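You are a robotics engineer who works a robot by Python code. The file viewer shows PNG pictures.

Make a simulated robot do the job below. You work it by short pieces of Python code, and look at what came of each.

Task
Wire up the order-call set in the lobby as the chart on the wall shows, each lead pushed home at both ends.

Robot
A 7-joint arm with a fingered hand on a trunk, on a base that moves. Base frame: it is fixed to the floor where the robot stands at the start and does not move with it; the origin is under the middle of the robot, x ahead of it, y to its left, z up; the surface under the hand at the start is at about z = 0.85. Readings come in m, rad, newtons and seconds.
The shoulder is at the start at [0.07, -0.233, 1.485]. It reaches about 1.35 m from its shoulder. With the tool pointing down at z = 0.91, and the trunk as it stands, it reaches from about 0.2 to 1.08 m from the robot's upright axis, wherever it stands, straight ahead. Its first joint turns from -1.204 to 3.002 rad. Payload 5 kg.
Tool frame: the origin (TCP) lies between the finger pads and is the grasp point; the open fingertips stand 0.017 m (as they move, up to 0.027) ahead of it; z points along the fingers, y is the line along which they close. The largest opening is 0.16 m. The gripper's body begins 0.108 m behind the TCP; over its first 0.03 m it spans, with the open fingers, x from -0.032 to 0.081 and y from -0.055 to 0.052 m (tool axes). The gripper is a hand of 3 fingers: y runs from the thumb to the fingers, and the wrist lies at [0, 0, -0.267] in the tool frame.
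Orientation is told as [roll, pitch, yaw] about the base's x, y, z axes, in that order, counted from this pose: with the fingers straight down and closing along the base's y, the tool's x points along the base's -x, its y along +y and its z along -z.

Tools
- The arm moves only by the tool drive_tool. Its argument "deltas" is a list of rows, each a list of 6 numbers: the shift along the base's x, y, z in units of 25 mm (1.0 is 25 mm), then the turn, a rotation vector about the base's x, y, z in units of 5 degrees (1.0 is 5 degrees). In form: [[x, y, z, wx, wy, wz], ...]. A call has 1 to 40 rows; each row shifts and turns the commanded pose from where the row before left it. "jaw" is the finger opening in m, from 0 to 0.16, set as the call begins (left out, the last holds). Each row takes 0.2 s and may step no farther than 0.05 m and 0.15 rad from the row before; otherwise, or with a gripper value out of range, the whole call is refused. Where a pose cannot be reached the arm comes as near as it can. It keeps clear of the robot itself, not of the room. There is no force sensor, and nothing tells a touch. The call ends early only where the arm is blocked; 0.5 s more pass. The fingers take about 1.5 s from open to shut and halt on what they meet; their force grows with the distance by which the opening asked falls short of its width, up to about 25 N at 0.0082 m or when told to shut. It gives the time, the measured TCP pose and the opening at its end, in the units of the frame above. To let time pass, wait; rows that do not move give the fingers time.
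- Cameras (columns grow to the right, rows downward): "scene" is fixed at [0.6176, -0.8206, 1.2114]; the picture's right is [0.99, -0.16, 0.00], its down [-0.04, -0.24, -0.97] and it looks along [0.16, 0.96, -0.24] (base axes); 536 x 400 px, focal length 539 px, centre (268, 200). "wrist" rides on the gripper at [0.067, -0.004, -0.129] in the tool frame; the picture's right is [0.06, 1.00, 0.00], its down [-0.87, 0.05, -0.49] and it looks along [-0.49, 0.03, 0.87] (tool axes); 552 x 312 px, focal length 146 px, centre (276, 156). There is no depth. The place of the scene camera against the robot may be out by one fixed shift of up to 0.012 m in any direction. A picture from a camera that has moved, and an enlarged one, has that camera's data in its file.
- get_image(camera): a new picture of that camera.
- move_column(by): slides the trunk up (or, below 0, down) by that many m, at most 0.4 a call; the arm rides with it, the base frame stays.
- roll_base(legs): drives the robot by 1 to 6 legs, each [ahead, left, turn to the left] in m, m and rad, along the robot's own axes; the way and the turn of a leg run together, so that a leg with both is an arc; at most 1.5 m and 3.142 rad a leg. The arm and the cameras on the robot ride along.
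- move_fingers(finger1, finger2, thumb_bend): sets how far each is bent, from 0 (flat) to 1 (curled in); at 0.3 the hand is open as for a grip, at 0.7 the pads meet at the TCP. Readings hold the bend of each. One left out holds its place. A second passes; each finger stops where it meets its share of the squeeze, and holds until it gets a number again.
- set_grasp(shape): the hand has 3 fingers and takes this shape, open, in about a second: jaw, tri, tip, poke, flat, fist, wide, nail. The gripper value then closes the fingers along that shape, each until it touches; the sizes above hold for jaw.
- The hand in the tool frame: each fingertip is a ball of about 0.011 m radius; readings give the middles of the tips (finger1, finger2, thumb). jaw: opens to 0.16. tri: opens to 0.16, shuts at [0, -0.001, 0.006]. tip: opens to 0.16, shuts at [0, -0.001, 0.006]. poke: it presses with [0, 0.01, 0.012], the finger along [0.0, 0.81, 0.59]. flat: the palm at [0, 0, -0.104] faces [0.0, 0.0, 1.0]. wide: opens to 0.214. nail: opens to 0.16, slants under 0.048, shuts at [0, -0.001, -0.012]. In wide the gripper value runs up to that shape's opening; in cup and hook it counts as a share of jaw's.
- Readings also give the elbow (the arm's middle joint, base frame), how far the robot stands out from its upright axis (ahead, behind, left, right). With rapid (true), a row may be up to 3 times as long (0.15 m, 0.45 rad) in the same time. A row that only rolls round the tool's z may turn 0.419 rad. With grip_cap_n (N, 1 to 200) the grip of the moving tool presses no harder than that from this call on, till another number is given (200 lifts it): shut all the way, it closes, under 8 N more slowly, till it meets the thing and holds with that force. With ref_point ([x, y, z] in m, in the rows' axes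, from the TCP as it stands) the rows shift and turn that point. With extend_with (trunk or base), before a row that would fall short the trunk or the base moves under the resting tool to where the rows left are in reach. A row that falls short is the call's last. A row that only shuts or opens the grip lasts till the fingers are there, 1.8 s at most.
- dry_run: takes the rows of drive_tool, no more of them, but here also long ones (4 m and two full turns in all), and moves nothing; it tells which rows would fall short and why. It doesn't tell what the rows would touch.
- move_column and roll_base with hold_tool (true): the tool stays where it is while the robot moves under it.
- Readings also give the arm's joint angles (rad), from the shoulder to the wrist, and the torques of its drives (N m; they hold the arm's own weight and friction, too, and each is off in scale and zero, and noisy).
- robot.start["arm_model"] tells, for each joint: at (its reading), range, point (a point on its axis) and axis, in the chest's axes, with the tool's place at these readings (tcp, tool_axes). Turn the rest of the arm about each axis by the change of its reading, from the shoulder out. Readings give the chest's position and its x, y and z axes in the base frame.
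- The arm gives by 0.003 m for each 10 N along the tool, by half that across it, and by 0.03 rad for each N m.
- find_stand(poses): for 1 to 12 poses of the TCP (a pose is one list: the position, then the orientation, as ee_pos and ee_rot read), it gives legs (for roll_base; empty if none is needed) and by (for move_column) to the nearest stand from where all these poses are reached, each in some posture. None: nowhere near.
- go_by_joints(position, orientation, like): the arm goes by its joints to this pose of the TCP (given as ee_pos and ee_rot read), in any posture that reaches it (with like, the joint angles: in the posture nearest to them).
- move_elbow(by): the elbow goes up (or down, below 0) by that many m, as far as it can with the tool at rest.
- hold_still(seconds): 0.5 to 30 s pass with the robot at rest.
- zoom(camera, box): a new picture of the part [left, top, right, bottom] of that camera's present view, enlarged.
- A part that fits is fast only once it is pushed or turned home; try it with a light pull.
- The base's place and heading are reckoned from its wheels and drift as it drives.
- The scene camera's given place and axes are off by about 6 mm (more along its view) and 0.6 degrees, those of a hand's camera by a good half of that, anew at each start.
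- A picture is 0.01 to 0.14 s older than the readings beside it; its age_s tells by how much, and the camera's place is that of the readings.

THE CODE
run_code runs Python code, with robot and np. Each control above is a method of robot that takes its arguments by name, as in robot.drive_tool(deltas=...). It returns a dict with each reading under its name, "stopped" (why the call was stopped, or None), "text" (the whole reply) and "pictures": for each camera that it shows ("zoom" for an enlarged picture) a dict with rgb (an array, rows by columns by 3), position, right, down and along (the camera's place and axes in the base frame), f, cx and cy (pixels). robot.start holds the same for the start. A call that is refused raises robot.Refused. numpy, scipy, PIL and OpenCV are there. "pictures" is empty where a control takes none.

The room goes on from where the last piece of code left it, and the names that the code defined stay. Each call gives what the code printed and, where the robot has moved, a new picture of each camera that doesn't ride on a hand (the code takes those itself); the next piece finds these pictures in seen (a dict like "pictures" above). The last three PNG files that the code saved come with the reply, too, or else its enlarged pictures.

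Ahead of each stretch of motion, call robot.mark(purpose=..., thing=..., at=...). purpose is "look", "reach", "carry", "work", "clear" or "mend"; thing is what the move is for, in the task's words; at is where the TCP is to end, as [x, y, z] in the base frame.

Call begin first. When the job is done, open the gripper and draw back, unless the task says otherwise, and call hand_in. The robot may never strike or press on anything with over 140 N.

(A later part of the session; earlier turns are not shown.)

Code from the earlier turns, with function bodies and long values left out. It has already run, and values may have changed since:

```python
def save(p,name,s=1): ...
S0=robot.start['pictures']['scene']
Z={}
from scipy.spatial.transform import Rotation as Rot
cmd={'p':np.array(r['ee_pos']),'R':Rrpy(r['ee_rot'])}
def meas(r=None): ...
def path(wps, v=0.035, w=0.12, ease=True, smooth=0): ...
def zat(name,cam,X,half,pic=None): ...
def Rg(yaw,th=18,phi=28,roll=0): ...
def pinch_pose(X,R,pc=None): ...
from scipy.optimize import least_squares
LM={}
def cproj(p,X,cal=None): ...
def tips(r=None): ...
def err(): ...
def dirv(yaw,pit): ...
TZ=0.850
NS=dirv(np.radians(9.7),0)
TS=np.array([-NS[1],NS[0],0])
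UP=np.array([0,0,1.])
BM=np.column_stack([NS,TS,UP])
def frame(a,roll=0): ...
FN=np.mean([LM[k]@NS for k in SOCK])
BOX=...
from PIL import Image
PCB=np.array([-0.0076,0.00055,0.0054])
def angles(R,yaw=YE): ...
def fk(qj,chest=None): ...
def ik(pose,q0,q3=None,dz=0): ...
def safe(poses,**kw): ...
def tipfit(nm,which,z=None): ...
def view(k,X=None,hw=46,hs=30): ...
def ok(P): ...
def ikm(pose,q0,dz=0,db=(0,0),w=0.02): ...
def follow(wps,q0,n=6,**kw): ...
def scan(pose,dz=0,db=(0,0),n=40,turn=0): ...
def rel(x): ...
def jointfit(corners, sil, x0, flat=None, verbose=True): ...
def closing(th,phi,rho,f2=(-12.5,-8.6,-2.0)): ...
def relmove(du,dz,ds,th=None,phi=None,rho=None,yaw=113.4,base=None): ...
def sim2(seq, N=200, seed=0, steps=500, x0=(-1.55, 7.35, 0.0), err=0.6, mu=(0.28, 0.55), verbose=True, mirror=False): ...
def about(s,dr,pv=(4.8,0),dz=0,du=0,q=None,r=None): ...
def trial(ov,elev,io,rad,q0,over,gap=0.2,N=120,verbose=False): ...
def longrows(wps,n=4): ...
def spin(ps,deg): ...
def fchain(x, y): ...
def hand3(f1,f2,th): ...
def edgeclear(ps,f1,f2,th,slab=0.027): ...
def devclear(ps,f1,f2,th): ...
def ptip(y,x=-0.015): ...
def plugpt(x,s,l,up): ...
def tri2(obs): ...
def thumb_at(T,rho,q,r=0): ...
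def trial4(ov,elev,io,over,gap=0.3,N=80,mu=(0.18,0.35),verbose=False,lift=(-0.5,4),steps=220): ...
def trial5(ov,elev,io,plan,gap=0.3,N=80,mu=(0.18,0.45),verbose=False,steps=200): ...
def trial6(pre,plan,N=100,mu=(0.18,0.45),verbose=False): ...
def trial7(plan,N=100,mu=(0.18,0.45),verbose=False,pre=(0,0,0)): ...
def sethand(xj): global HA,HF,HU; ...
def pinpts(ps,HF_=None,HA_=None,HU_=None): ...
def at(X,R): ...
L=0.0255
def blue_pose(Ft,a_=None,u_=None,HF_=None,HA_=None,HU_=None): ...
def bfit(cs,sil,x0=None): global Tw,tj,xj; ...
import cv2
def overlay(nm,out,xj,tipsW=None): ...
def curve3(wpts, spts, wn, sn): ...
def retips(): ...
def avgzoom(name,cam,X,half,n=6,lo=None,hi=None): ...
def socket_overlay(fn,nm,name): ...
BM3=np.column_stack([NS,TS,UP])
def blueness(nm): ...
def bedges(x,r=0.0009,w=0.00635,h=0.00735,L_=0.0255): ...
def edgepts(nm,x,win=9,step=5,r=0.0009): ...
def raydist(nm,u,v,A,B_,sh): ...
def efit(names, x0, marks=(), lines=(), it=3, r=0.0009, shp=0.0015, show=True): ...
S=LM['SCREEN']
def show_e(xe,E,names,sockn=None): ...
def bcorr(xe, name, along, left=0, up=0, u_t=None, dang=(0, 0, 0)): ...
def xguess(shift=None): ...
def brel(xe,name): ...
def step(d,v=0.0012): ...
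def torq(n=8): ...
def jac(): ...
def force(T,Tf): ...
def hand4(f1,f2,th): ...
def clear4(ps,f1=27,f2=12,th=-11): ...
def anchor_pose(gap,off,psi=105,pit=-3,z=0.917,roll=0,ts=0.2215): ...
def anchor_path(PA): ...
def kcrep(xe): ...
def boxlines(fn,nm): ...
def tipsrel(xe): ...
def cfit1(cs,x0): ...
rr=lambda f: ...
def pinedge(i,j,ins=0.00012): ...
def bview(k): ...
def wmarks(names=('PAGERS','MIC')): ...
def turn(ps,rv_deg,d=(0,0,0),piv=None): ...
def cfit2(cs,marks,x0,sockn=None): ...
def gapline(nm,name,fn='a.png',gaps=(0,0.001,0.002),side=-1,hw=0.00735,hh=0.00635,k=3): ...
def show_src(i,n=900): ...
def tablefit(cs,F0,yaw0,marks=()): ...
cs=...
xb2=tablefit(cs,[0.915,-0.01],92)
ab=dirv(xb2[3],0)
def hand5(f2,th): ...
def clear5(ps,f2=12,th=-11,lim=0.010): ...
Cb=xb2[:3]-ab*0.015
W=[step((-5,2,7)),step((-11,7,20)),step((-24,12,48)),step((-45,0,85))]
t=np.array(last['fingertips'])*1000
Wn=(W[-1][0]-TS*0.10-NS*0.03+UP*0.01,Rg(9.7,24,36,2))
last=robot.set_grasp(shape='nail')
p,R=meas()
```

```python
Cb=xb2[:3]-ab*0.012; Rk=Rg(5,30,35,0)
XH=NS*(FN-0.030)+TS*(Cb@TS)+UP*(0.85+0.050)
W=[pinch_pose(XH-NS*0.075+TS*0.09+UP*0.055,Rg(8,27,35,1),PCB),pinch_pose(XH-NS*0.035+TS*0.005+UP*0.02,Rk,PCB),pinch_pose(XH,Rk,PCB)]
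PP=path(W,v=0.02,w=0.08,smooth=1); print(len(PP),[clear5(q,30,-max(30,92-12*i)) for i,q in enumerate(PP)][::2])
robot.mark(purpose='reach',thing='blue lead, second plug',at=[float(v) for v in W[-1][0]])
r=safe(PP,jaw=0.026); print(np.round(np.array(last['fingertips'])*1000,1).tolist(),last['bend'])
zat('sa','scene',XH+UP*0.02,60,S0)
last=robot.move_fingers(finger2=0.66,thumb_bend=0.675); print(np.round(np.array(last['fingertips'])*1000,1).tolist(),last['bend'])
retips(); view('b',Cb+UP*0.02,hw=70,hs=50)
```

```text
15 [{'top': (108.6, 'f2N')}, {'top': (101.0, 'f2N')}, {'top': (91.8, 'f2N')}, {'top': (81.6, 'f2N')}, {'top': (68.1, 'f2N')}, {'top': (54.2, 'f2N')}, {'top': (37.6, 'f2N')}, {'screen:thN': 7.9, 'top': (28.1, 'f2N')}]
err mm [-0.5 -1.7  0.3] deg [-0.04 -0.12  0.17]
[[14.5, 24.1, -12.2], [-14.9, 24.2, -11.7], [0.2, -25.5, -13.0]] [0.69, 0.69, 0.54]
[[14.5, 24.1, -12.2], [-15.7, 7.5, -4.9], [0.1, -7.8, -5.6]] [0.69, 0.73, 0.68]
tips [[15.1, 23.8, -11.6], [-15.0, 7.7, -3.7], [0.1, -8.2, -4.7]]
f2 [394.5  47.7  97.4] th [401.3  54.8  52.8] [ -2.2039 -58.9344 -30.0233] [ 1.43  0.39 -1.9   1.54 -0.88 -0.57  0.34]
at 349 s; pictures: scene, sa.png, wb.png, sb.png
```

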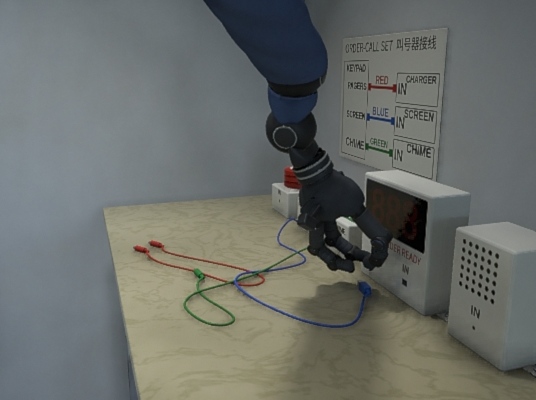

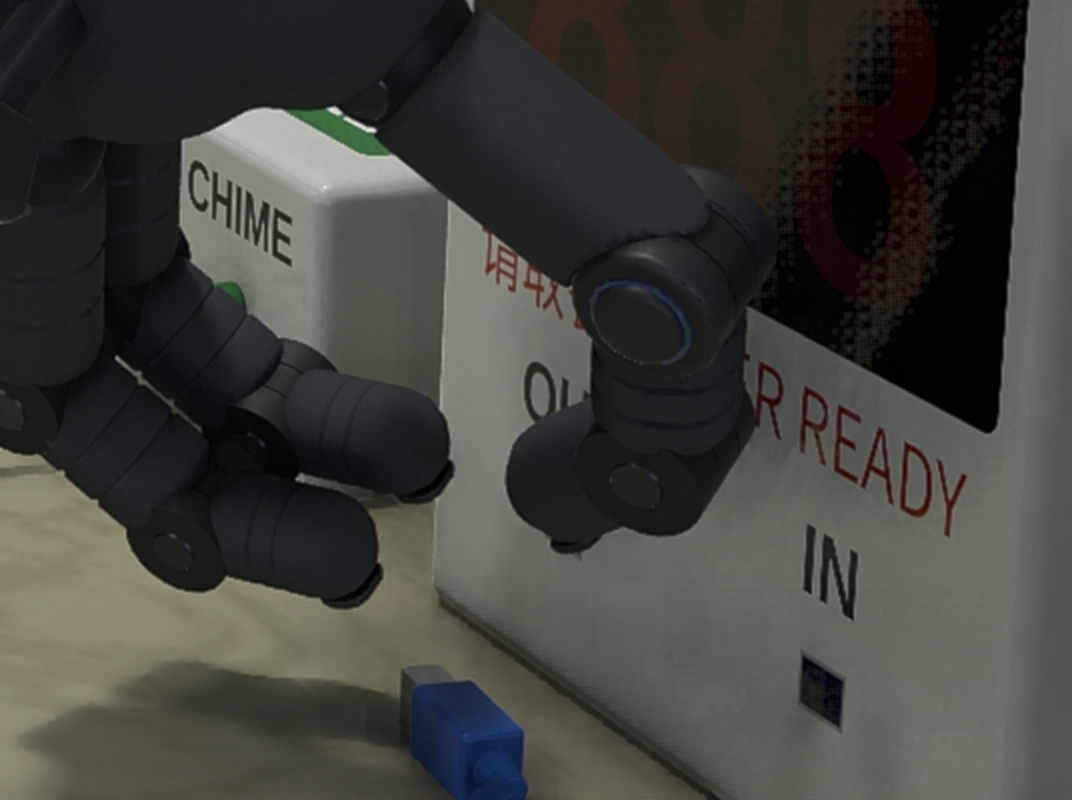

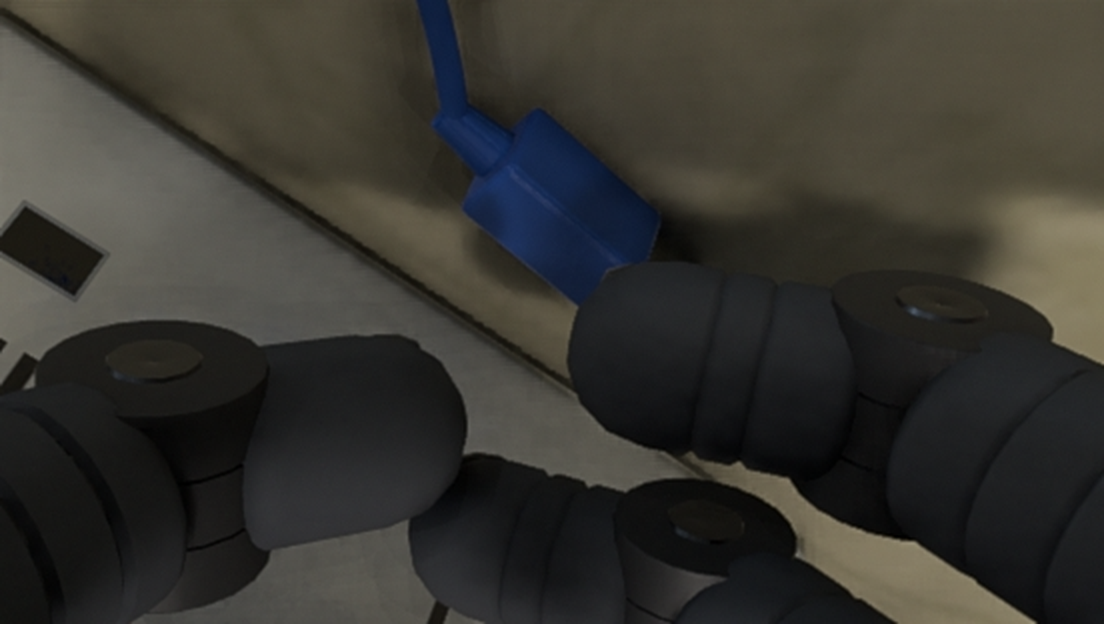

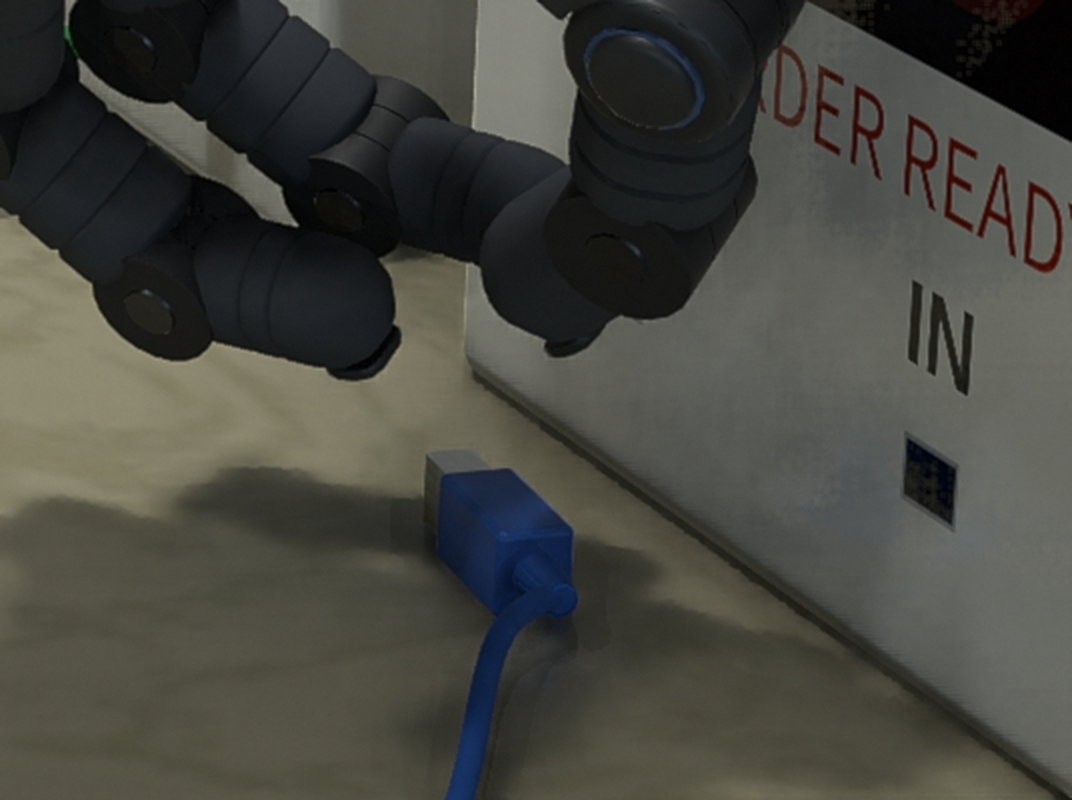

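```python
last=robot.move_fingers(finger2=0.67,thumb_bend=0.68); print(np.round(np.array(last['fingertips'])*1000,1).tolist(),last['bend'])
retips(); view('b',Cb+UP*0.02,hw=70,hs=50)
```

```text
[[14.5, 24.1, -12.2], [-14.5, 15.6, 6.6], [0.1, -9.2, -1.1]] [0.69, 0.67, 0.79]
tips [[15.1, 23.8, -11.6], [-15.0, 15.7, 7.5], [-0.0, -9.1, -0.6]]
f2 [394.5  47.7  97.4] th [401.3  54.8  52.8] [ -2.2039 -58.9344 -30.0233] [ 1.43  0.39 -1.9   1.54 -0.88 -0.57  0.34]
at 350 s; pictures: scene, wb.png, sb.png
```

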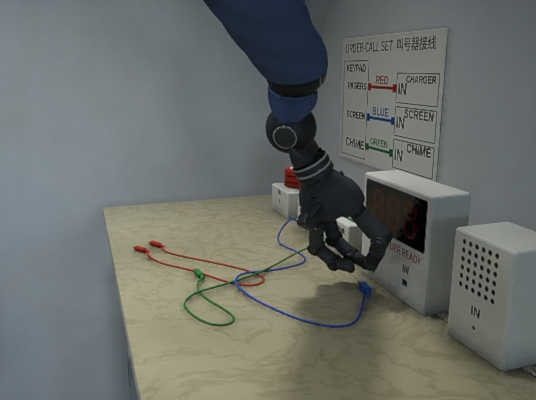

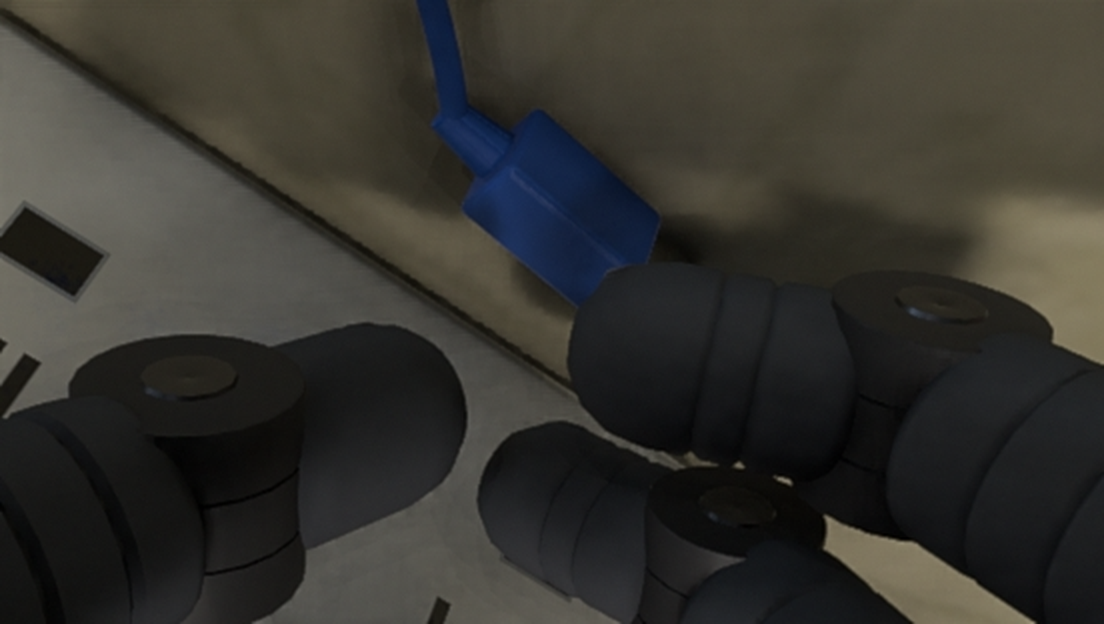

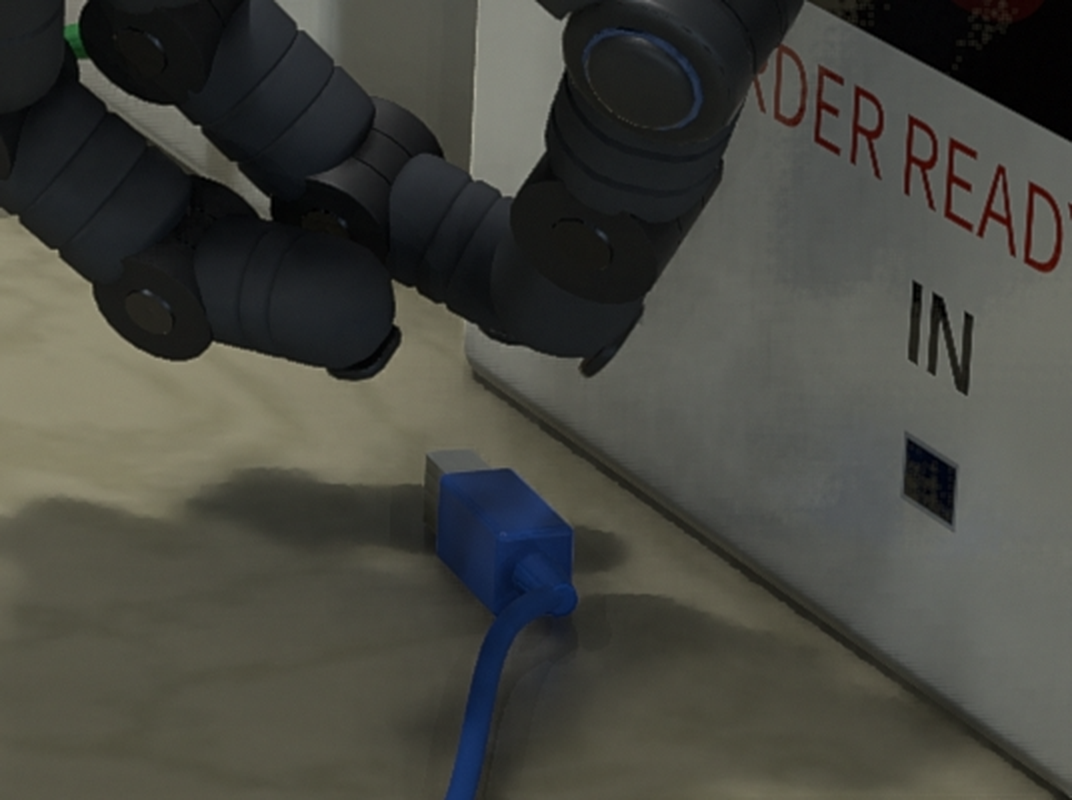

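```python
last=robot.move_fingers(finger2=0.695,thumb_bend=0.705); print(np.round(np.array(last['fingertips'])*1000,1).tolist(),last['bend'])
cs=[('sb3',L,1,1,432,405),('sb3',L,-1,1,603,390),('sb3',0,1,1,305,267),('sb3',0,-1,1,462,252),('sb3',0,1,-1,293,455),('sb3',L,1,-1,425,590),
    ('wb',L,1,-1,536,109),('wb',L,1,1,512,163),('wb',L,-1,1,462,207),('wb',0,1,-1,661,213)]
x1=tablefit(cs,[0.915,-0.01],92)
marks=[('wb',LM['scrIN']+TS*0.0064-UP*0.0044,104,255),('wb',LM['scrIN']+TS*0.0064+UP*0.0044,75,295),('wb',LM['scrIN']-TS*0.0064-UP*0.0044,26,206)]
xe,E=efit(['wb','sb3','sb'],x1,marks,it=3); print(xe[:3]); show_e(xe,E,['wb','sb'],'scrIN'); retips()
def hand5(f2,th):
    nm,P,rad=hand4(27,f2,th); k=[i for i,n_ in enumerate(nm) if not n_.startswith('f1')]; nm,P,rad=[nm[i] for i in k],list(P[k]),list(rad[k])
    tip,dip,pip=np.array([15,24,-12.]),np.array([15,50,-20.]),np.array([15,66,-55.])
    for f in np.linspace(0,1,5):
        nm+=['f1a','f1b']; P+=[(tip*(1-f)+dip*f)/1000,(dip*(1-f)+pip*f)/1000]; rad+=[0.0105,0.012]
    for sx in(-12,12):
        for t in np.linspace(0,6.283,12,endpoint=False): nm.append('f1K'); P.append((dip+[sx,10*np.cos(t),10*np.sin(t)])/1000); rad.append(0)
    for sx in(-6,6): nm.append('f1N'); P.append((tip+[sx,-5,13])/1000); rad.append(0.0006)
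    return nm,np.array(P),np.array(rad)
p,R=meas(); im=np.array(Image.open('b.png').convert('RGB')); nm_,P_,r_ad=hand5(13,-11)
for n_,q in zip(nm_,P_):
    if n_.startswith('f1'): cv2.circle(im,tuple(np.round(cproj(Z['sb'],p+xe[6:9]+R@q)).astype(int).tolist()),3,(0,255,255),-1)
Image.fromarray(im).save('b.png')
```

```text
[[14.5, 24.1, -12.2], [-16.1, 13.4, 6.5], [-0.2, -12.5, 5.4]] [0.69, 0.69, 0.7]
front [ 0.9143 -0.0077  0.8569] yaw 92.2 shift [-1.7  0.2  0.5] rms 0.95
n 323 rms 0.43 ang [93.4  0.5 -1.7] +- [0.2 0.3 0.5] shift [-1.6  0.4  0.3]
{('wb', (1, 1, -1), (0, 1, -1)): (31, -0.2), ('wb', (0, 1, -1), (0, 1, 1)): (10, 0.5), ('wb', (0, -1, 1), (1, -1, 1)): (29, -0.2), ('wb', (1, -1, 1), (1, -1, -1)): (7, 0.4), ('wb', (1, -1, -1), (1, 1, -1)): (7, 0.4), ('sb3', (1, 1, -1), (0, 1, -1)): (37, -0.6), ('sb3', (0, 1, -1), (0, 1, 1)): (33, 0.1), ('sb3', (0, 1, 1), (0, -1, 1)): (29, -0.0), ('sb3', (0, -1, 1), (1, -1, 1)): (38, -0.3), ('sb3', (1, -1, 1), (1, -1, -1)): (26, -0.1), ('sb', (1, 1, -1), (0, 1, -1)): (16, -0.5), ('sb', (0, 1, -1), (0, 1, 1)): (14, 0.1), ('sb', (0, 1, 1), (0, -1, 1)): (12, -0.3), ('sb', (0, -1, 1), (1, -1, 1)): (16, -0.3), ('sb', (1, -1, 1), (1, -1, -1)): (12, -0.0), ('sb', (1, -1, -1), (1, 1, -1)): (6, 0.6)} [-0.2 -0.4 -0.5 -0.   0.3  0.3 -1.1  0.3  0.2]
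[ 0.9144 -0.0072  0.8568]
tips [[15.1, 23.8, -11.6], [-15.0, 12.8, 7.3], [-0.0, -12.4, 5.3]]
at 351 s; pictures: scene, a.png, b.png
```

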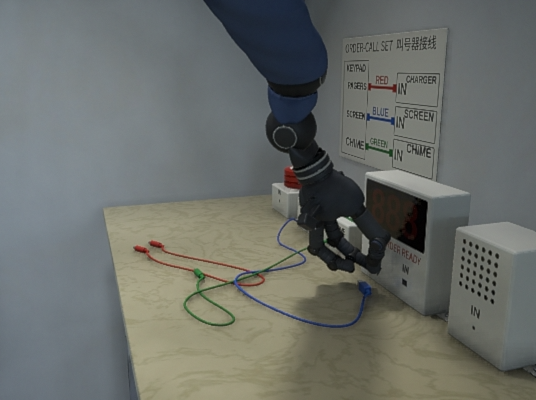

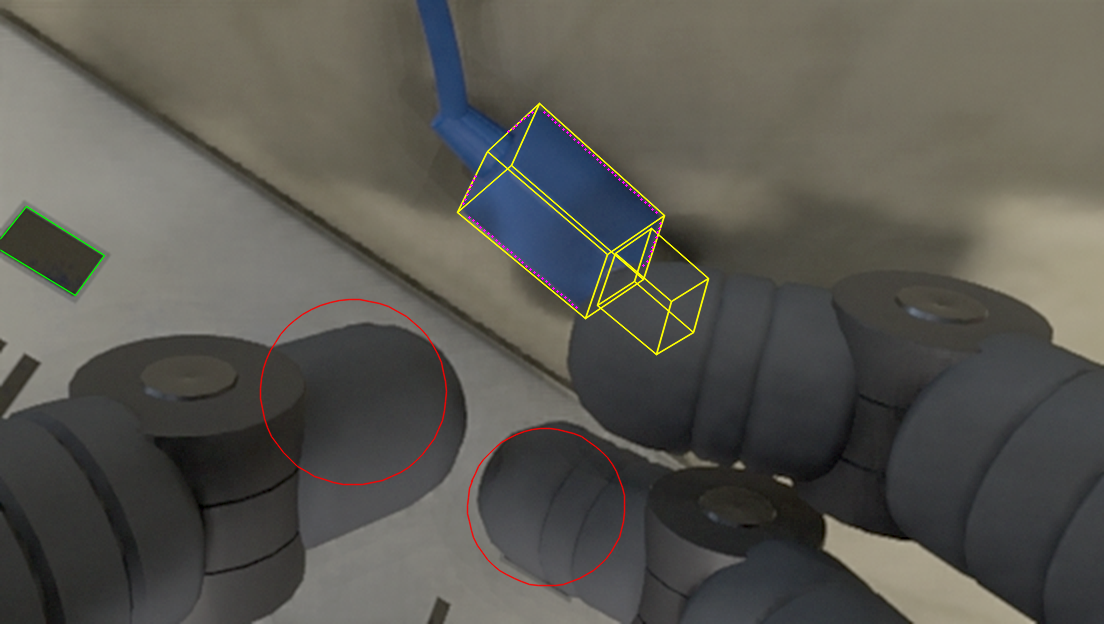

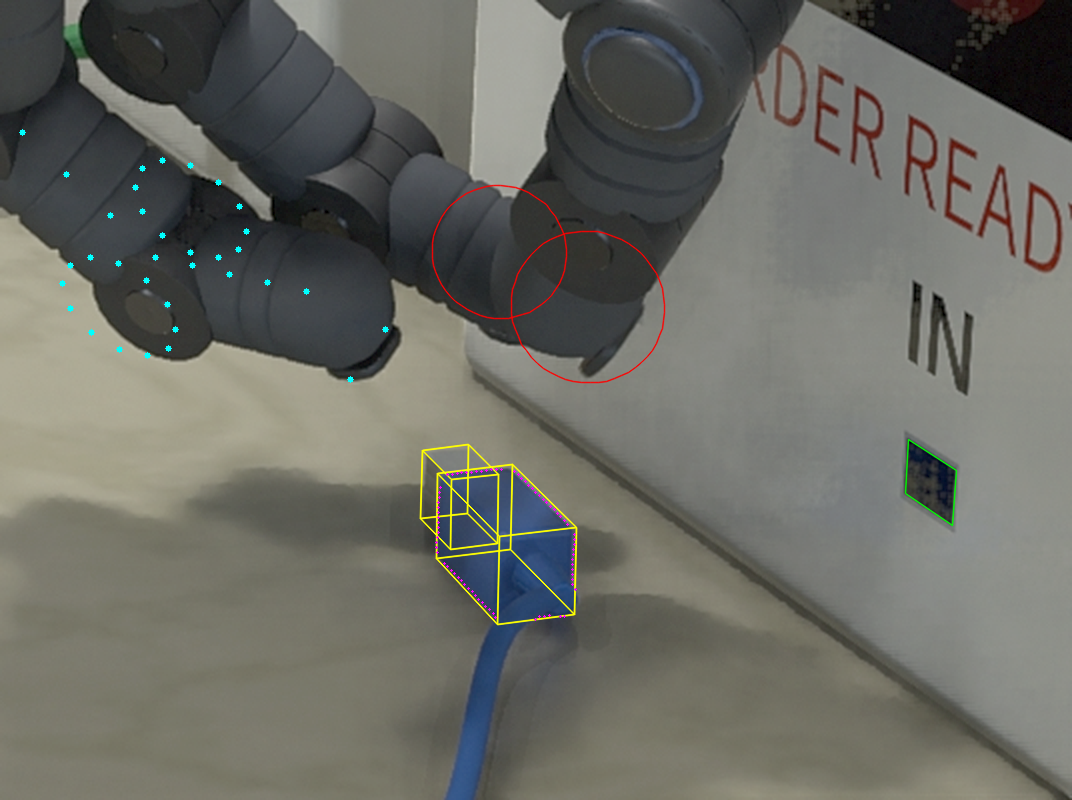

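```python
xb2=xe.copy(); ab=dirv(xb2[3],0); e=err()+xe[6:9]; print(e)
def plugdist(ps,x,f2,th,model=None):
    nm,P,rad=(model or hand5)(f2,th); Q=ps[0]+P@ps[1].T; a=dirv(x[3],x[4]); n,u=frame(a,x[5]); q=(Q-x[:3])@np.column_stack([-a,n,u]); o={}
    for tag,lo,hi in(('body',[0,-.00635,-.00735],[L,.00635,.00735]),('pin',[-.013,-.004,-.006],[0,.004,.006]),('boot',[L,-.003,-.003],[L+.01,.003,.003])):
        d=np.linalg.norm(np.maximum(np.maximum(np.array(lo)-q,q-np.array(hi)),0),axis=1)-rad
        for n_,d_ in zip(nm,d):
            if d_<0.006: o[tag+':'+n_]=min(o.get(tag+':'+n_,99),round(float(d_*1000),1))
    return o
for yw,th_,ph,dn,h in((3,26,31,18.5,18),(3,24,31,18.5,18),(3,26,31,17,19),(3,26,29,17.5,18.5)):
    X=NS*(FN-dn/1000)+TS*((xb2[:3]-ab*0.0135)@TS)+UP*(0.85+h/1000); q=pinch_pose(X,Rg(yw,th_,ph,1),PCB); print(yw,th_,ph,dn,h,clear5(q,13,-12.4,0.007),plugdist(q,xb2,13,-12.4))
```

```text
[-0.0026 -0.0011  0.0008]
3 26 31 18.5 18 {'screen:thN': 6.2, 'screen:f2N': 4.4, 'screen:f2a': 6.1, 'top': (2.1, 'f2N')} {'body:f2a': 1.2, 'body:th1': 0.7, 'body:f1a': 2.4, 'body:f1N': -0.6, 'pin:f2a': 0.0, 'pin:f2b': 4.9, 'pin:f1a': 5.4, 'pin:f1N': 3.5, 'boot:th1': 5.5}
3 24 31 18.5 18 {'screen:thN': 6.5, 'screen:f2N': 4.7, 'screen:thK2': 6.9, 'screen:f2a': 6.1, 'top': (2.1, 'f2N')} {'body:f2a': 1.3, 'body:th1': 0.7, 'body:f1a': 3.0, 'body:f1N': -0.6, 'pin:f2a': 0.5, 'pin:f2b': 5.4, 'pin:f1a': 5.9, 'pin:f1N': 3.6, 'boot:th1': 5.5}
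3 26 31 17 19 {'screen:thN': 4.7, 'screen:f2N': 2.9, 'screen:f2a': 4.6, 'top': (3.1, 'f2N')} {'body:f2a': 2.8, 'body:th1': 2.5, 'body:f1a': 1.7, 'body:f1N': -0.6, 'pin:f2a': 1.5, 'pin:f2b': 5.8, 'pin:f1a': 4.6, 'pin:f1N': 3.2}
3 26 29 17.5 18.5 {'screen:thN': 5.8, 'screen:f2N': 2.9, 'screen:f2a': 4.7, 'top': (2.8, 'f2N')} {'body:f2a': 2.8, 'body:th1': 1.3, 'body:f1a': 1.6, 'body:f1N': -0.6, 'pin:f2a': 1.6, 'pin:f2b': 5.9, 'pin:f1a': 4.4, 'pin:f1N': 2.4}
at 351 s; pictures: none, as the robot has not moved
```

```python
Rk=Rg(3,22.5,31,1); ts_=(xb2[:3]-ab*0.0125)@TS
kp=lambda dn,h,dt=0,R_=None: pinch_pose(NS*(FN-dn/1000)+TS*(ts_+dt/1000)+UP*(0.85+h/1000)-e,Rk if R_ is None else R_,PCB)
W1=[kp(20,32),kp(18.8,24),kp(19,20.5)]; W2=[kp(23,19),kp(30,18.8,0.8),kp(80,18.8,6)]
for q in W1+W2[:1]: qq=(q[0]+e,q[1]); print(clear5(qq,13,-12.4,0.007),plugdist(qq,xb2,13,-12.4))
robot.mark(purpose='work',thing='blue lead, second plug (rake it off the screen)',at=[float(v) for v in W2[-1][0]])
r=safe(path(W1,v=0.006,w=0.04,smooth=0.5)); view('c0',Cb+UP*0.01,hw=50,hs=36)
r=safe(path(W2,v=0.006)); p,R=meas(); view('c',p+R@PCB-NS*0.018-UP*0.008,hw=50,hs=36)
```

```text
{'screen:f2N': 6.5, 'screen:thK2': 6.9, 'top': (16.0, 'f2N')} {}
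{'screen:f2N': 5.3, 'screen:thK2': 5.7, 'screen:f2a': 6.4, 'top': (8.0, 'f2N')} {'body:f2a': 4.9, 'body:th1': 3.5, 'body:f1N': 4.6, 'pin:f2a': 5.6}
{'screen:f2N': 5.5, 'screen:thK2': 5.9, 'screen:f2a': 6.6, 'top': (4.5, 'f2N')} {'body:f2a': 2.8, 'body:th1': 1.2, 'body:f1a': 5.5, 'body:f1N': 1.1, 'pin:f2a': 2.5, 'pin:f1N': 4.1}
{'top': (3.0, 'f2N')} {'body:f2a': -1.2, 'body:th1': -2.9, 'body:f1N': 3.1, 'pin:f2a': -0.6, 'boot:th1': 2.4}
err mm [-0.3  0.7 -0.8] deg [-0.15 -0.2   0.15]
f2 [410.8  17.6 100.5] th [414.   21.5  55. ] [ -1.6878 -65.2232 -22.6457] [ 1.39  0.34 -1.87  1.38 -0.94 -0.43  0.39]
err mm [-0.4 -0.1  0.1] deg [-0.08 -0.29  0.15]
f2 [349.6  16.8 105.6] th [352.8  20.7  60.2] [ -1.6407 -65.2429 -22.7477] [ 1.38  0.39 -1.87  1.55 -0.97 -0.51  0.48]
at 357 s; pictures: scene, sc0.png, wc.png, sc.png
```

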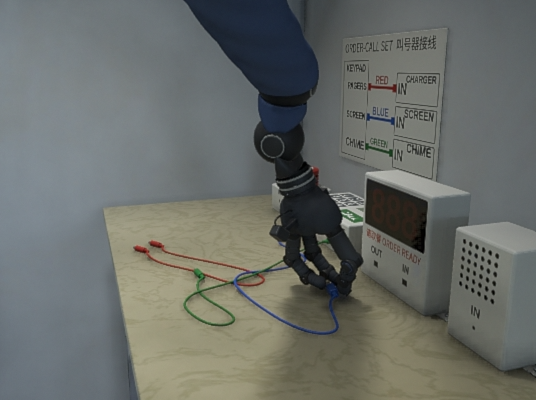

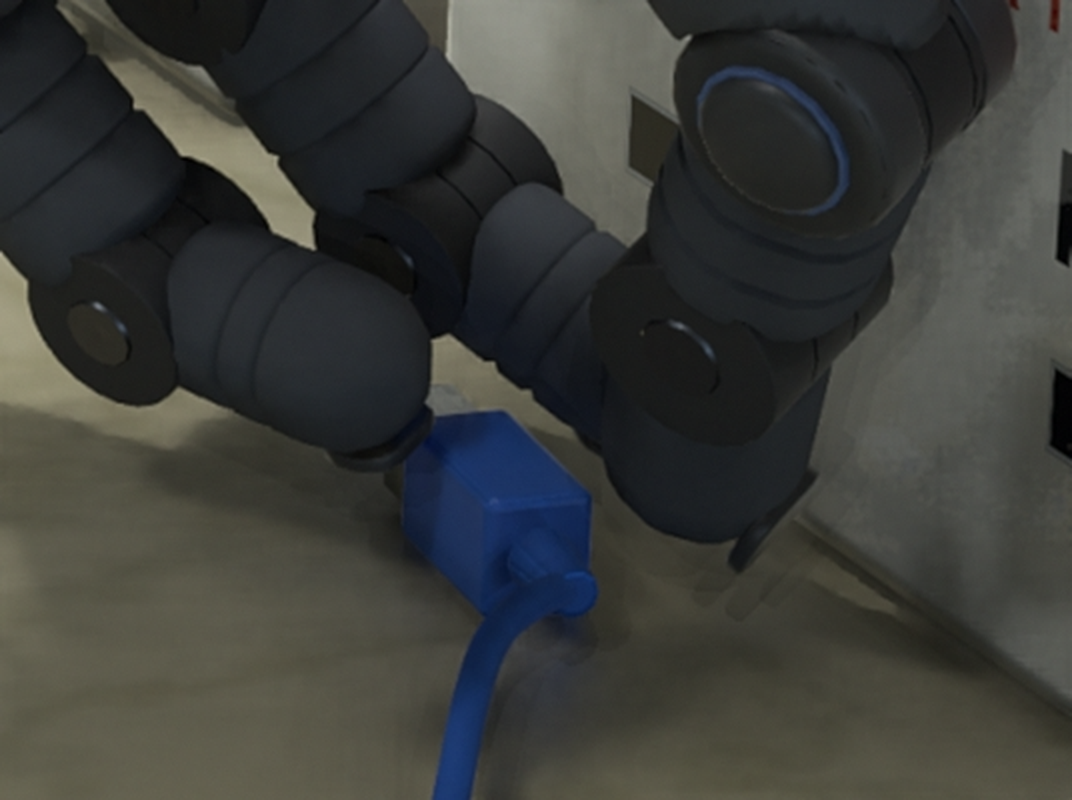

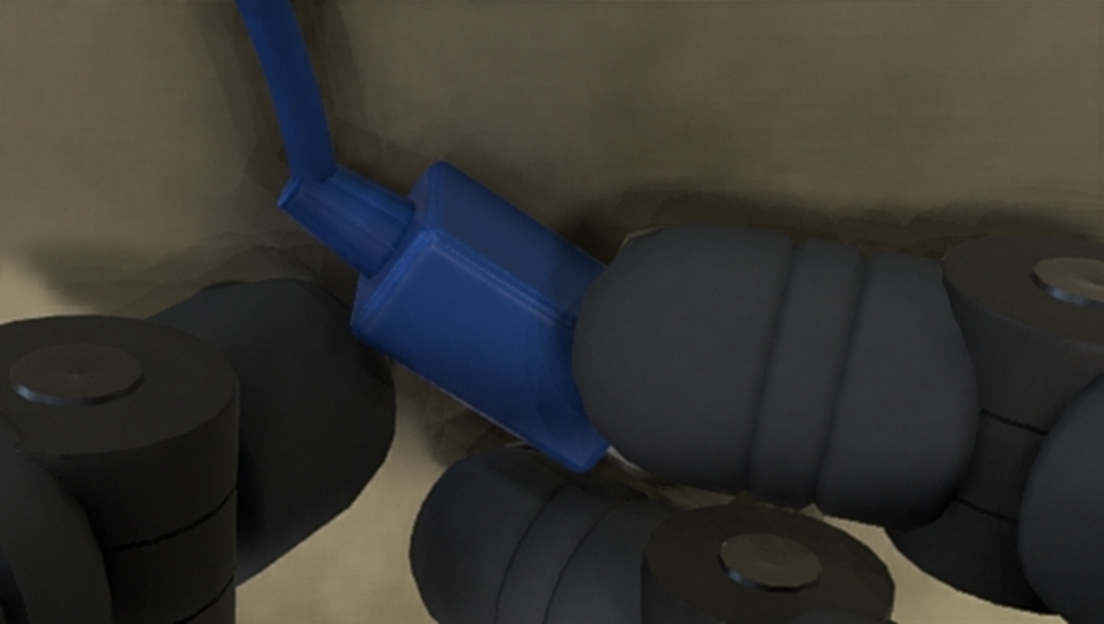

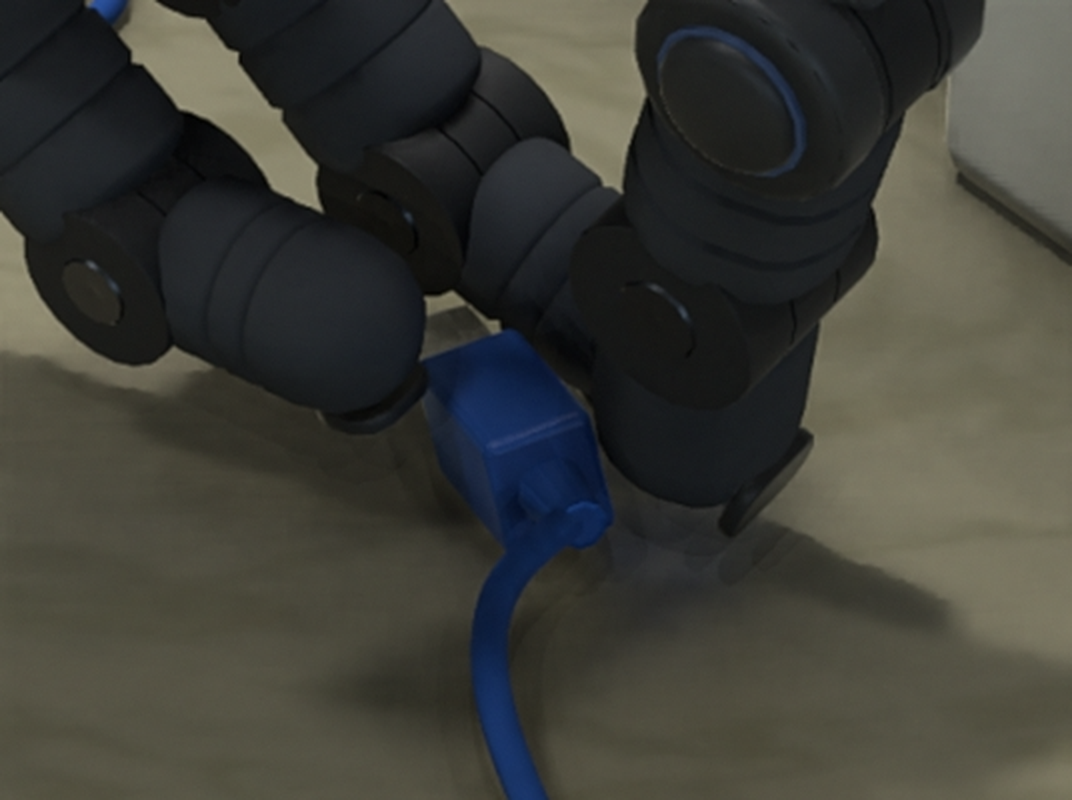

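```python
cs=[('sc',L,1,1,487,447),('sc',L,-1,1,585,412),('sc',0,-1,1,515,329),('sc',L,-1,-1,611,522),('wc',L,1,-1,441,160),('wc',L,1,1,433,233),('wc',L,-1,1,350,322),('wc',0,-1,1,582,471)]
x0=xb2.copy(); x0[:3]-=NS*0.06; x0[5]=-0.25; x1=cfit2(cs,[],x0); ab=dirv(x1[3],0); nb,_=frame(ab); print(x1[:3])
C=x1[:3]-ab*0.014-nb*0.0015; C[2]=0.8498; yb=np.degrees(x1[3])
Rq=Rg(yb+5,15,28,2.5); Xs=cmd['p']+cmd['R']@PCB; Rs=cmd['R'].copy(); rv=Rot.from_matrix(Rq@Rs.T).as_rotvec(); rr=lambda f: Rot.from_rotvec(rv*f).as_matrix()@Rs
W=[pinch_pose(Xs+NS*0.003+UP*0.006,Rs,PCB),pinch_pose(Xs+NS*0.001+UP*0.020,rr(0.04),PCB),pinch_pose(C+UP*0.047-e+NS*0.004,rr(0.45),PCB),pinch_pose(C+UP*0.037-e,rr(1),PCB)]
PP=path(W,v=0.008,w=0.11,smooth=0.7); print(len(PP),[min([v for k,v in clear5((q[0]+e,q[1]),13,-12.4,0.03).items() if k!='top']+[99]) for q in PP])
robot.mark(purpose='reach',thing='blue lead, second plug',at=[float(v) for v in pinch_pose(C+UP*0.0157-e,Rq,PCB)[0]])
r=safe(PP)
if r:
    last=robot.move_fingers(finger2=0.65,thumb_bend=0.652); print(np.round(np.array(last['fingertips'])*1000,1).tolist())
    view('d',C+UP*0.012,hw=46,hs=32)
```

```text
rms 0.90 [ 92.   -0.4 -14.4] [-2.9  1.5  0.8]
[ 0.8571 -0.0075  0.8573]
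19 [99, 99, 99, 99, 99, 99, 99, 99, 99, 99, 99, 99, 28.1, 25.3, 23.1, 21.5, 20.5, 19.6, 18.5]
err mm [ 0.8 -0.6 -0.7] deg [ 0.37 -0.17  0.07]
[[14.5, 24.1, -12.2], [-15.2, 21.2, 6.8], [0.6, -21.3, 5.2]]
f2 [319.1  35.   84.8] th [364.6  36.   89.4] [15.4303 25.4706  1.617 ] [ 1.57  0.31 -2.15  1.31 -0.81  0.33 -1.1 ]
at 362 s; pictures: scene, wd.png, sd.png
```

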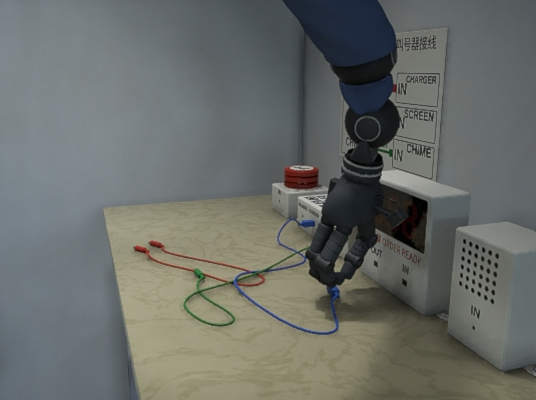

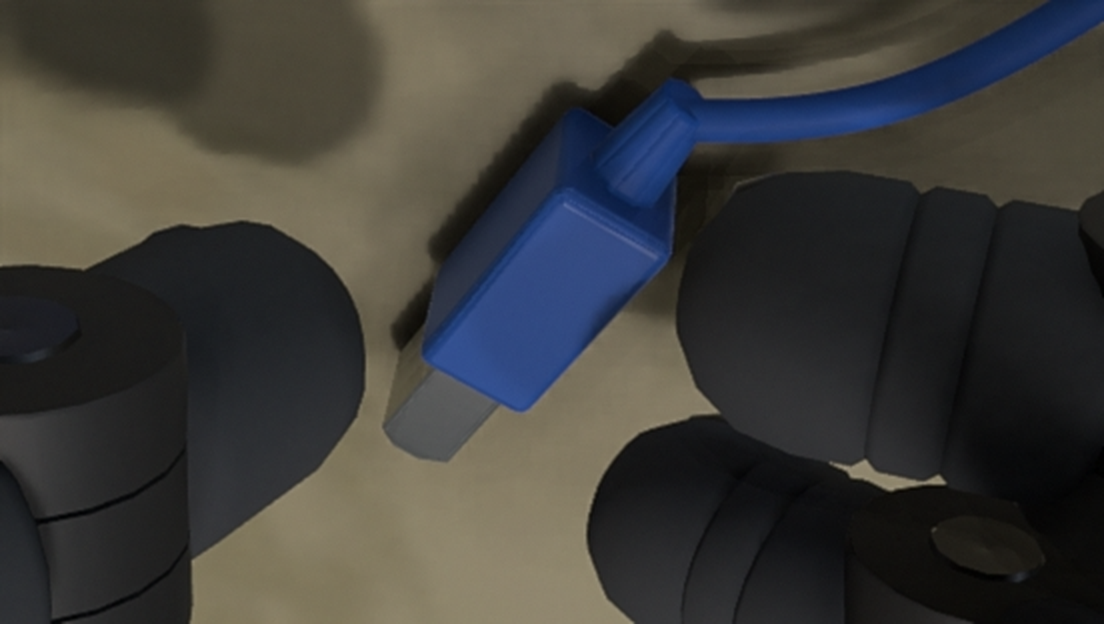

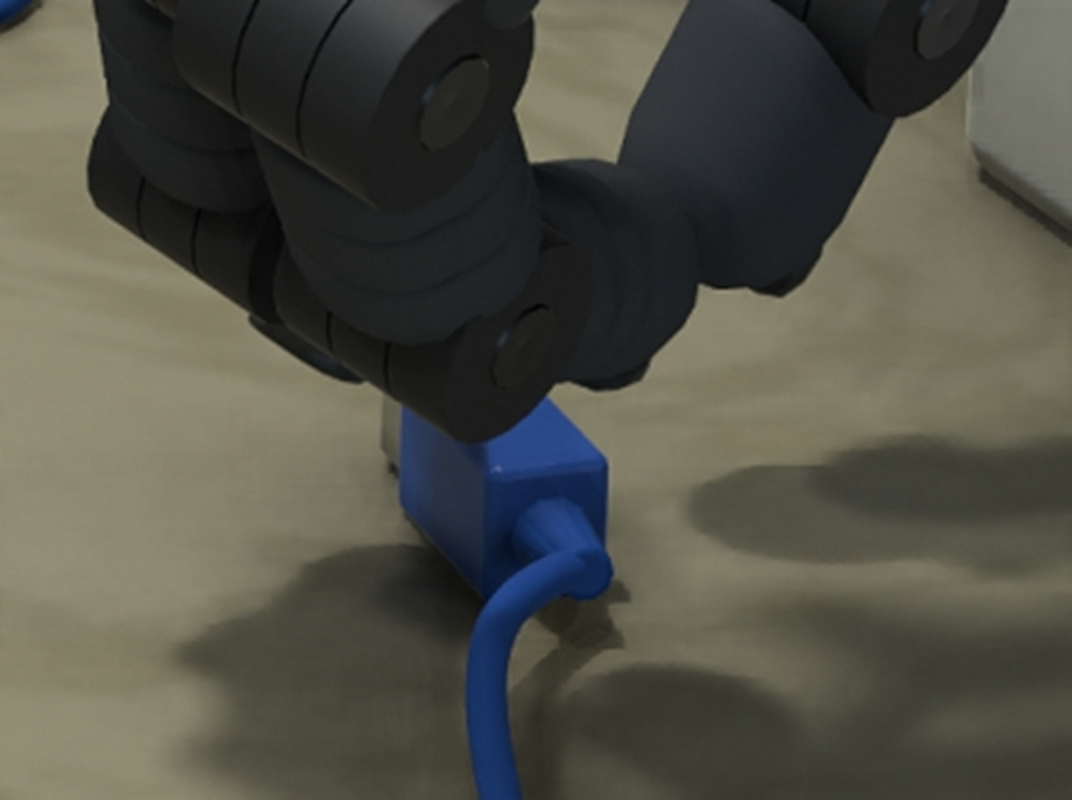

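```python
cs=[('sd',L,1,1,490,468),('sd',L,-1,1,607,460),('sd',0,1,-1,400,503),('wd',L,-1,-1,577,108),('wd',L,-1,1,563,193),('wd',L,1,1,670,258),('wd',0,1,1,521,412),('wd',0,-1,1,422,355)]
x1=tablefit(cs,[0.856,-0.0075],92); xe,E=efit(['wd','sd'],x1,it=3,show=False); print(xe[:3]); xb2=xe.copy(); xb2[4:6]=0
ab=dirv(xb2[3],0); nb,_=frame(ab); e=err()+xe[6:9]; print(e)
C=xb2[:3]-ab*0.0145; C[2]=0.8498; Rq=Rg(np.degrees(xb2[3])+6,15,28,2.5); q=pinch_pose(C+UP*0.0159-e,Rq,PCB)
for f2_,th_ in((21.2,-21.3),(11,-11.5)): qq=(q[0]+e,q[1]); print(clear5(qq,f2_,th_),plugdist(qq,xb2,f2_,th_))
Tn=[q[0]+e+Rq@np.array(t) for t in([-0.015,0.011,0.006],[0,-0.0115,0.005])]; print([np.round(np.array([(t-C)@nb,(t-C)[2],-(t-xb2[:3])@ab])*1000,1) for t in Tn])
```

```text
front [ 0.8583 -0.0094  0.857 ] yaw 94.2 shift [ 1.5 -0.3  2.6] rms 0.72
n 227 rms 0.27 ang [94.9  0.5  0. ] +- [0.2 0.5 0.4] shift [0.7 1.  0.5]
[ 0.8582 -0.0095  0.857 ]
[ 0.0014  0.0005 -0.0004]
{'top': (-0.8, 'f2N')} {'body:f2a': 4.5, 'body:th1': 4.6, 'boot:f1N': 5.7}
{'top': (0.3, 'f2N')} {'body:f2a': -3.8, 'body:f2N': 2.3, 'body:th1': -3.7, 'pin:th1': 6.0, 'boot:f2a': 5.7, 'boot:th1': 5.2, 'boot:f1N': 5.7}
[array([12.8, 16.3, 14.1]), array([-14.2,  15.4,  14.1])]
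at 362 s; pictures: none, as the robot has not moved
```

```python
q=pinch_pose(C+UP*0.0162-e,Rq,PCB)
robot.mark(purpose='reach',thing='blue lead, second plug',at=[float(v) for v in q[0]])
r=safe(path([(q[0]+UP*0.010,Rq),q],v=0.005,w=0.04,smooth=0.5)); J=jac(); print(torq())
view('e',C+UP*0.010,hw=46,hs=32)
def tipsfit(nm_list,x):
    p,R=meas(); a=dirv(x[3],x[4]); n,u=frame(a,x[5])
    for nme,t in zip(('f2','th'),np.array(last['fingertips'])[1:]):
        X=p+x[6:9]+R@t; d=X-x[:3]; print(nme,'n/u/s',np.round(np.array([d@n,d@u,-d@a])*1000,1),'height',round((X[2]-0.8498)*1000,1))
xe,E=efit(['we','se','sd'],np.r_[xb2[:6],xe[6:9]],it=3,show=False); tipsfit(None,xe); show_e(xe,E,['we','se'])
```

```text
err mm [ 0.5 -0.3  0.5] deg [ 0.33  0.1  -0.17]
[60.02  1.85 13.38 -3.6   0.96  0.13  0.47]
f2 [314.7  16.9  80.4] th [359.8  17.7  87.9] [15.2877 29.2118  2.858 ] [ 1.56  0.3  -2.17  1.28 -0.8   0.35 -1.17]
n 191 rms 0.43 ang [95.   0.4 -1.6] +- [0.2 0.5 0.6] shift [0.3 0.4 1.8]
f2 n/u/s [21.5 11.1 18.6] height 17.8
th n/u/s [-22.8  10.9   8.7] height 18.9
at 363 s; pictures: scene, se.png, a.png, b.png
```

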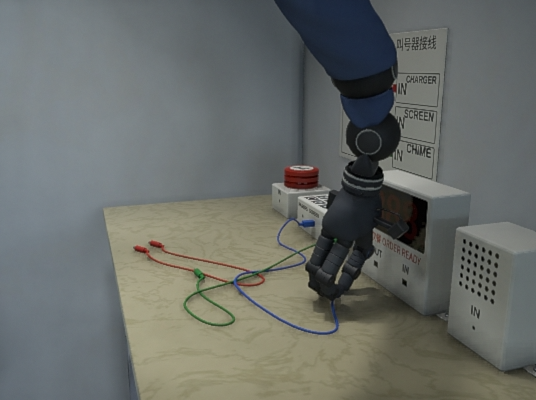

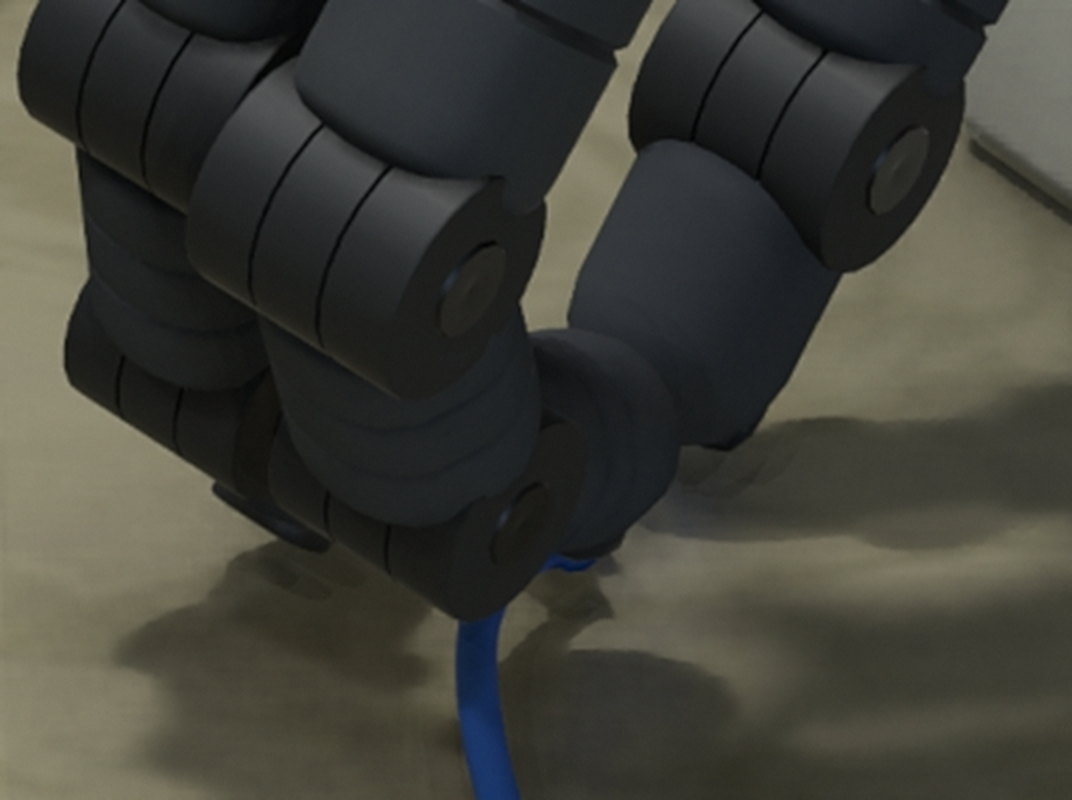

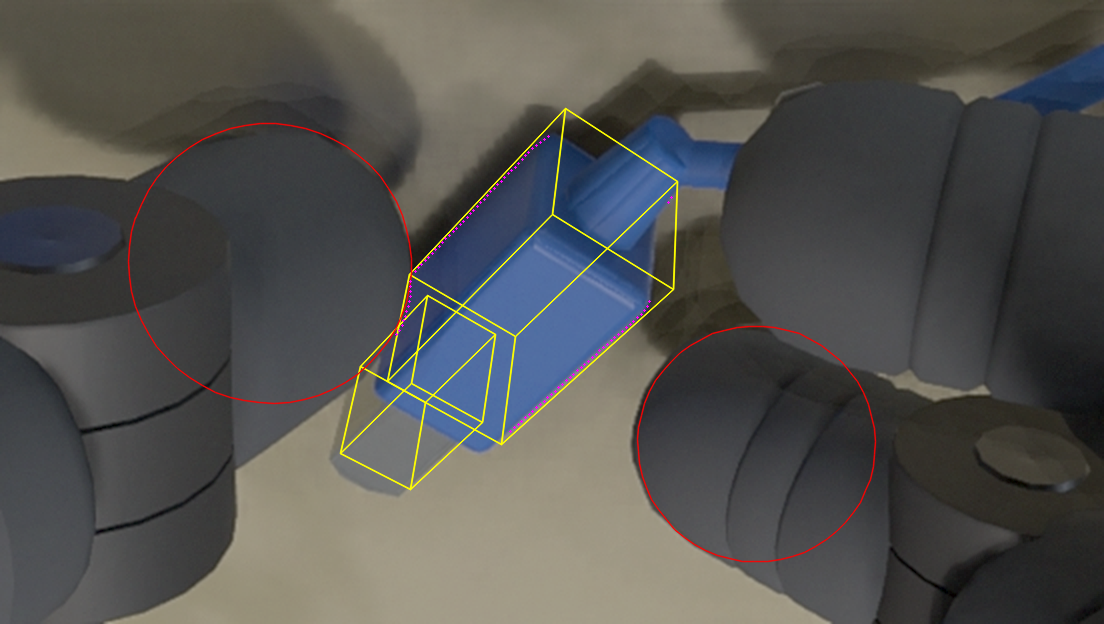

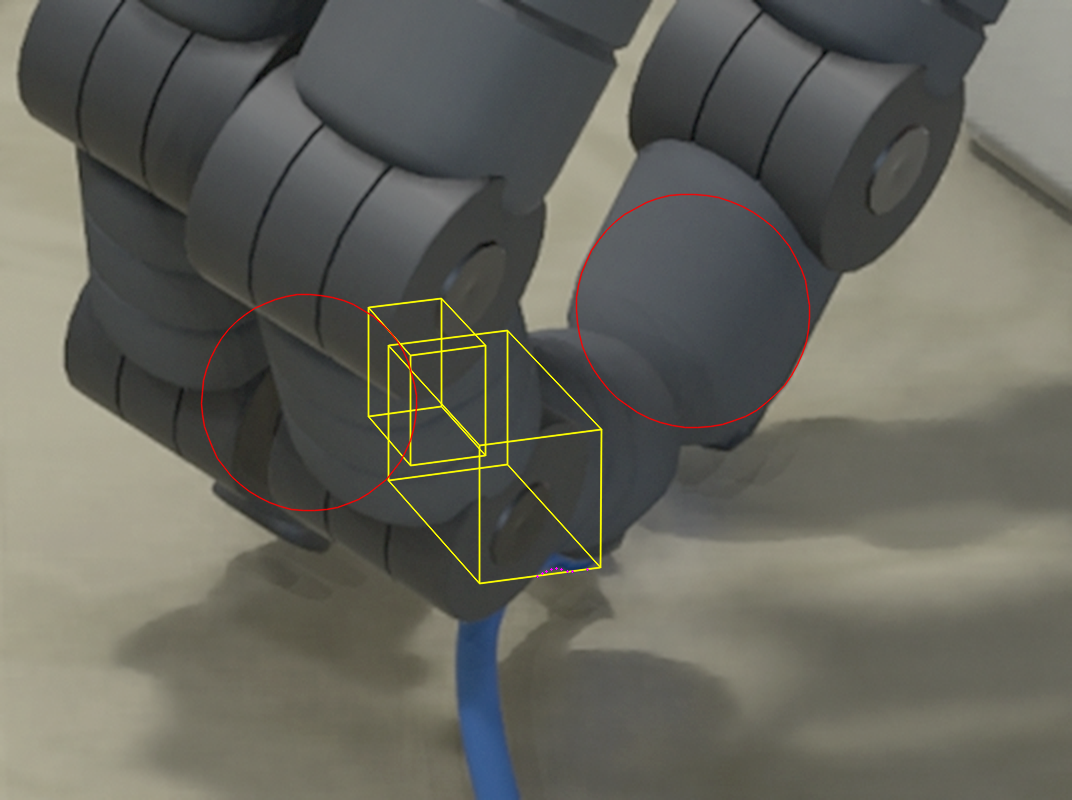

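```python
import linecache
ps_=robot.get_image(camera='scene')['pictures']['scene']; save(ps_,'full.png',2)
view('f',C+UP*0.008,hw=60,hs=40)
print(last['bend'],np.round(np.array(last['fingertips'])*1000,1))
print(np.round(tips()-np.array([0,0,TZ]),4))
```

```text
f2 [314.7  16.9  80.4] th [359.8  17.7  87.9] [15.2877 29.2118  2.858 ] [ 1.56  0.3  -2.17  1.28 -0.8   0.35 -1.17]
[0.69, 0.65, 0.65] [[ 14.5  24.1 -12.2]
 [-15.2  21.2   6.8]
 [  0.6 -21.3   5.2]]
[[ 0.8551 -0.0602  0.0263]
 [ 0.8375 -0.0313  0.0158]
 [ 0.8808 -0.0176  0.0169]]
at 363 s; pictures: full.png, wf.png, sf.png
```

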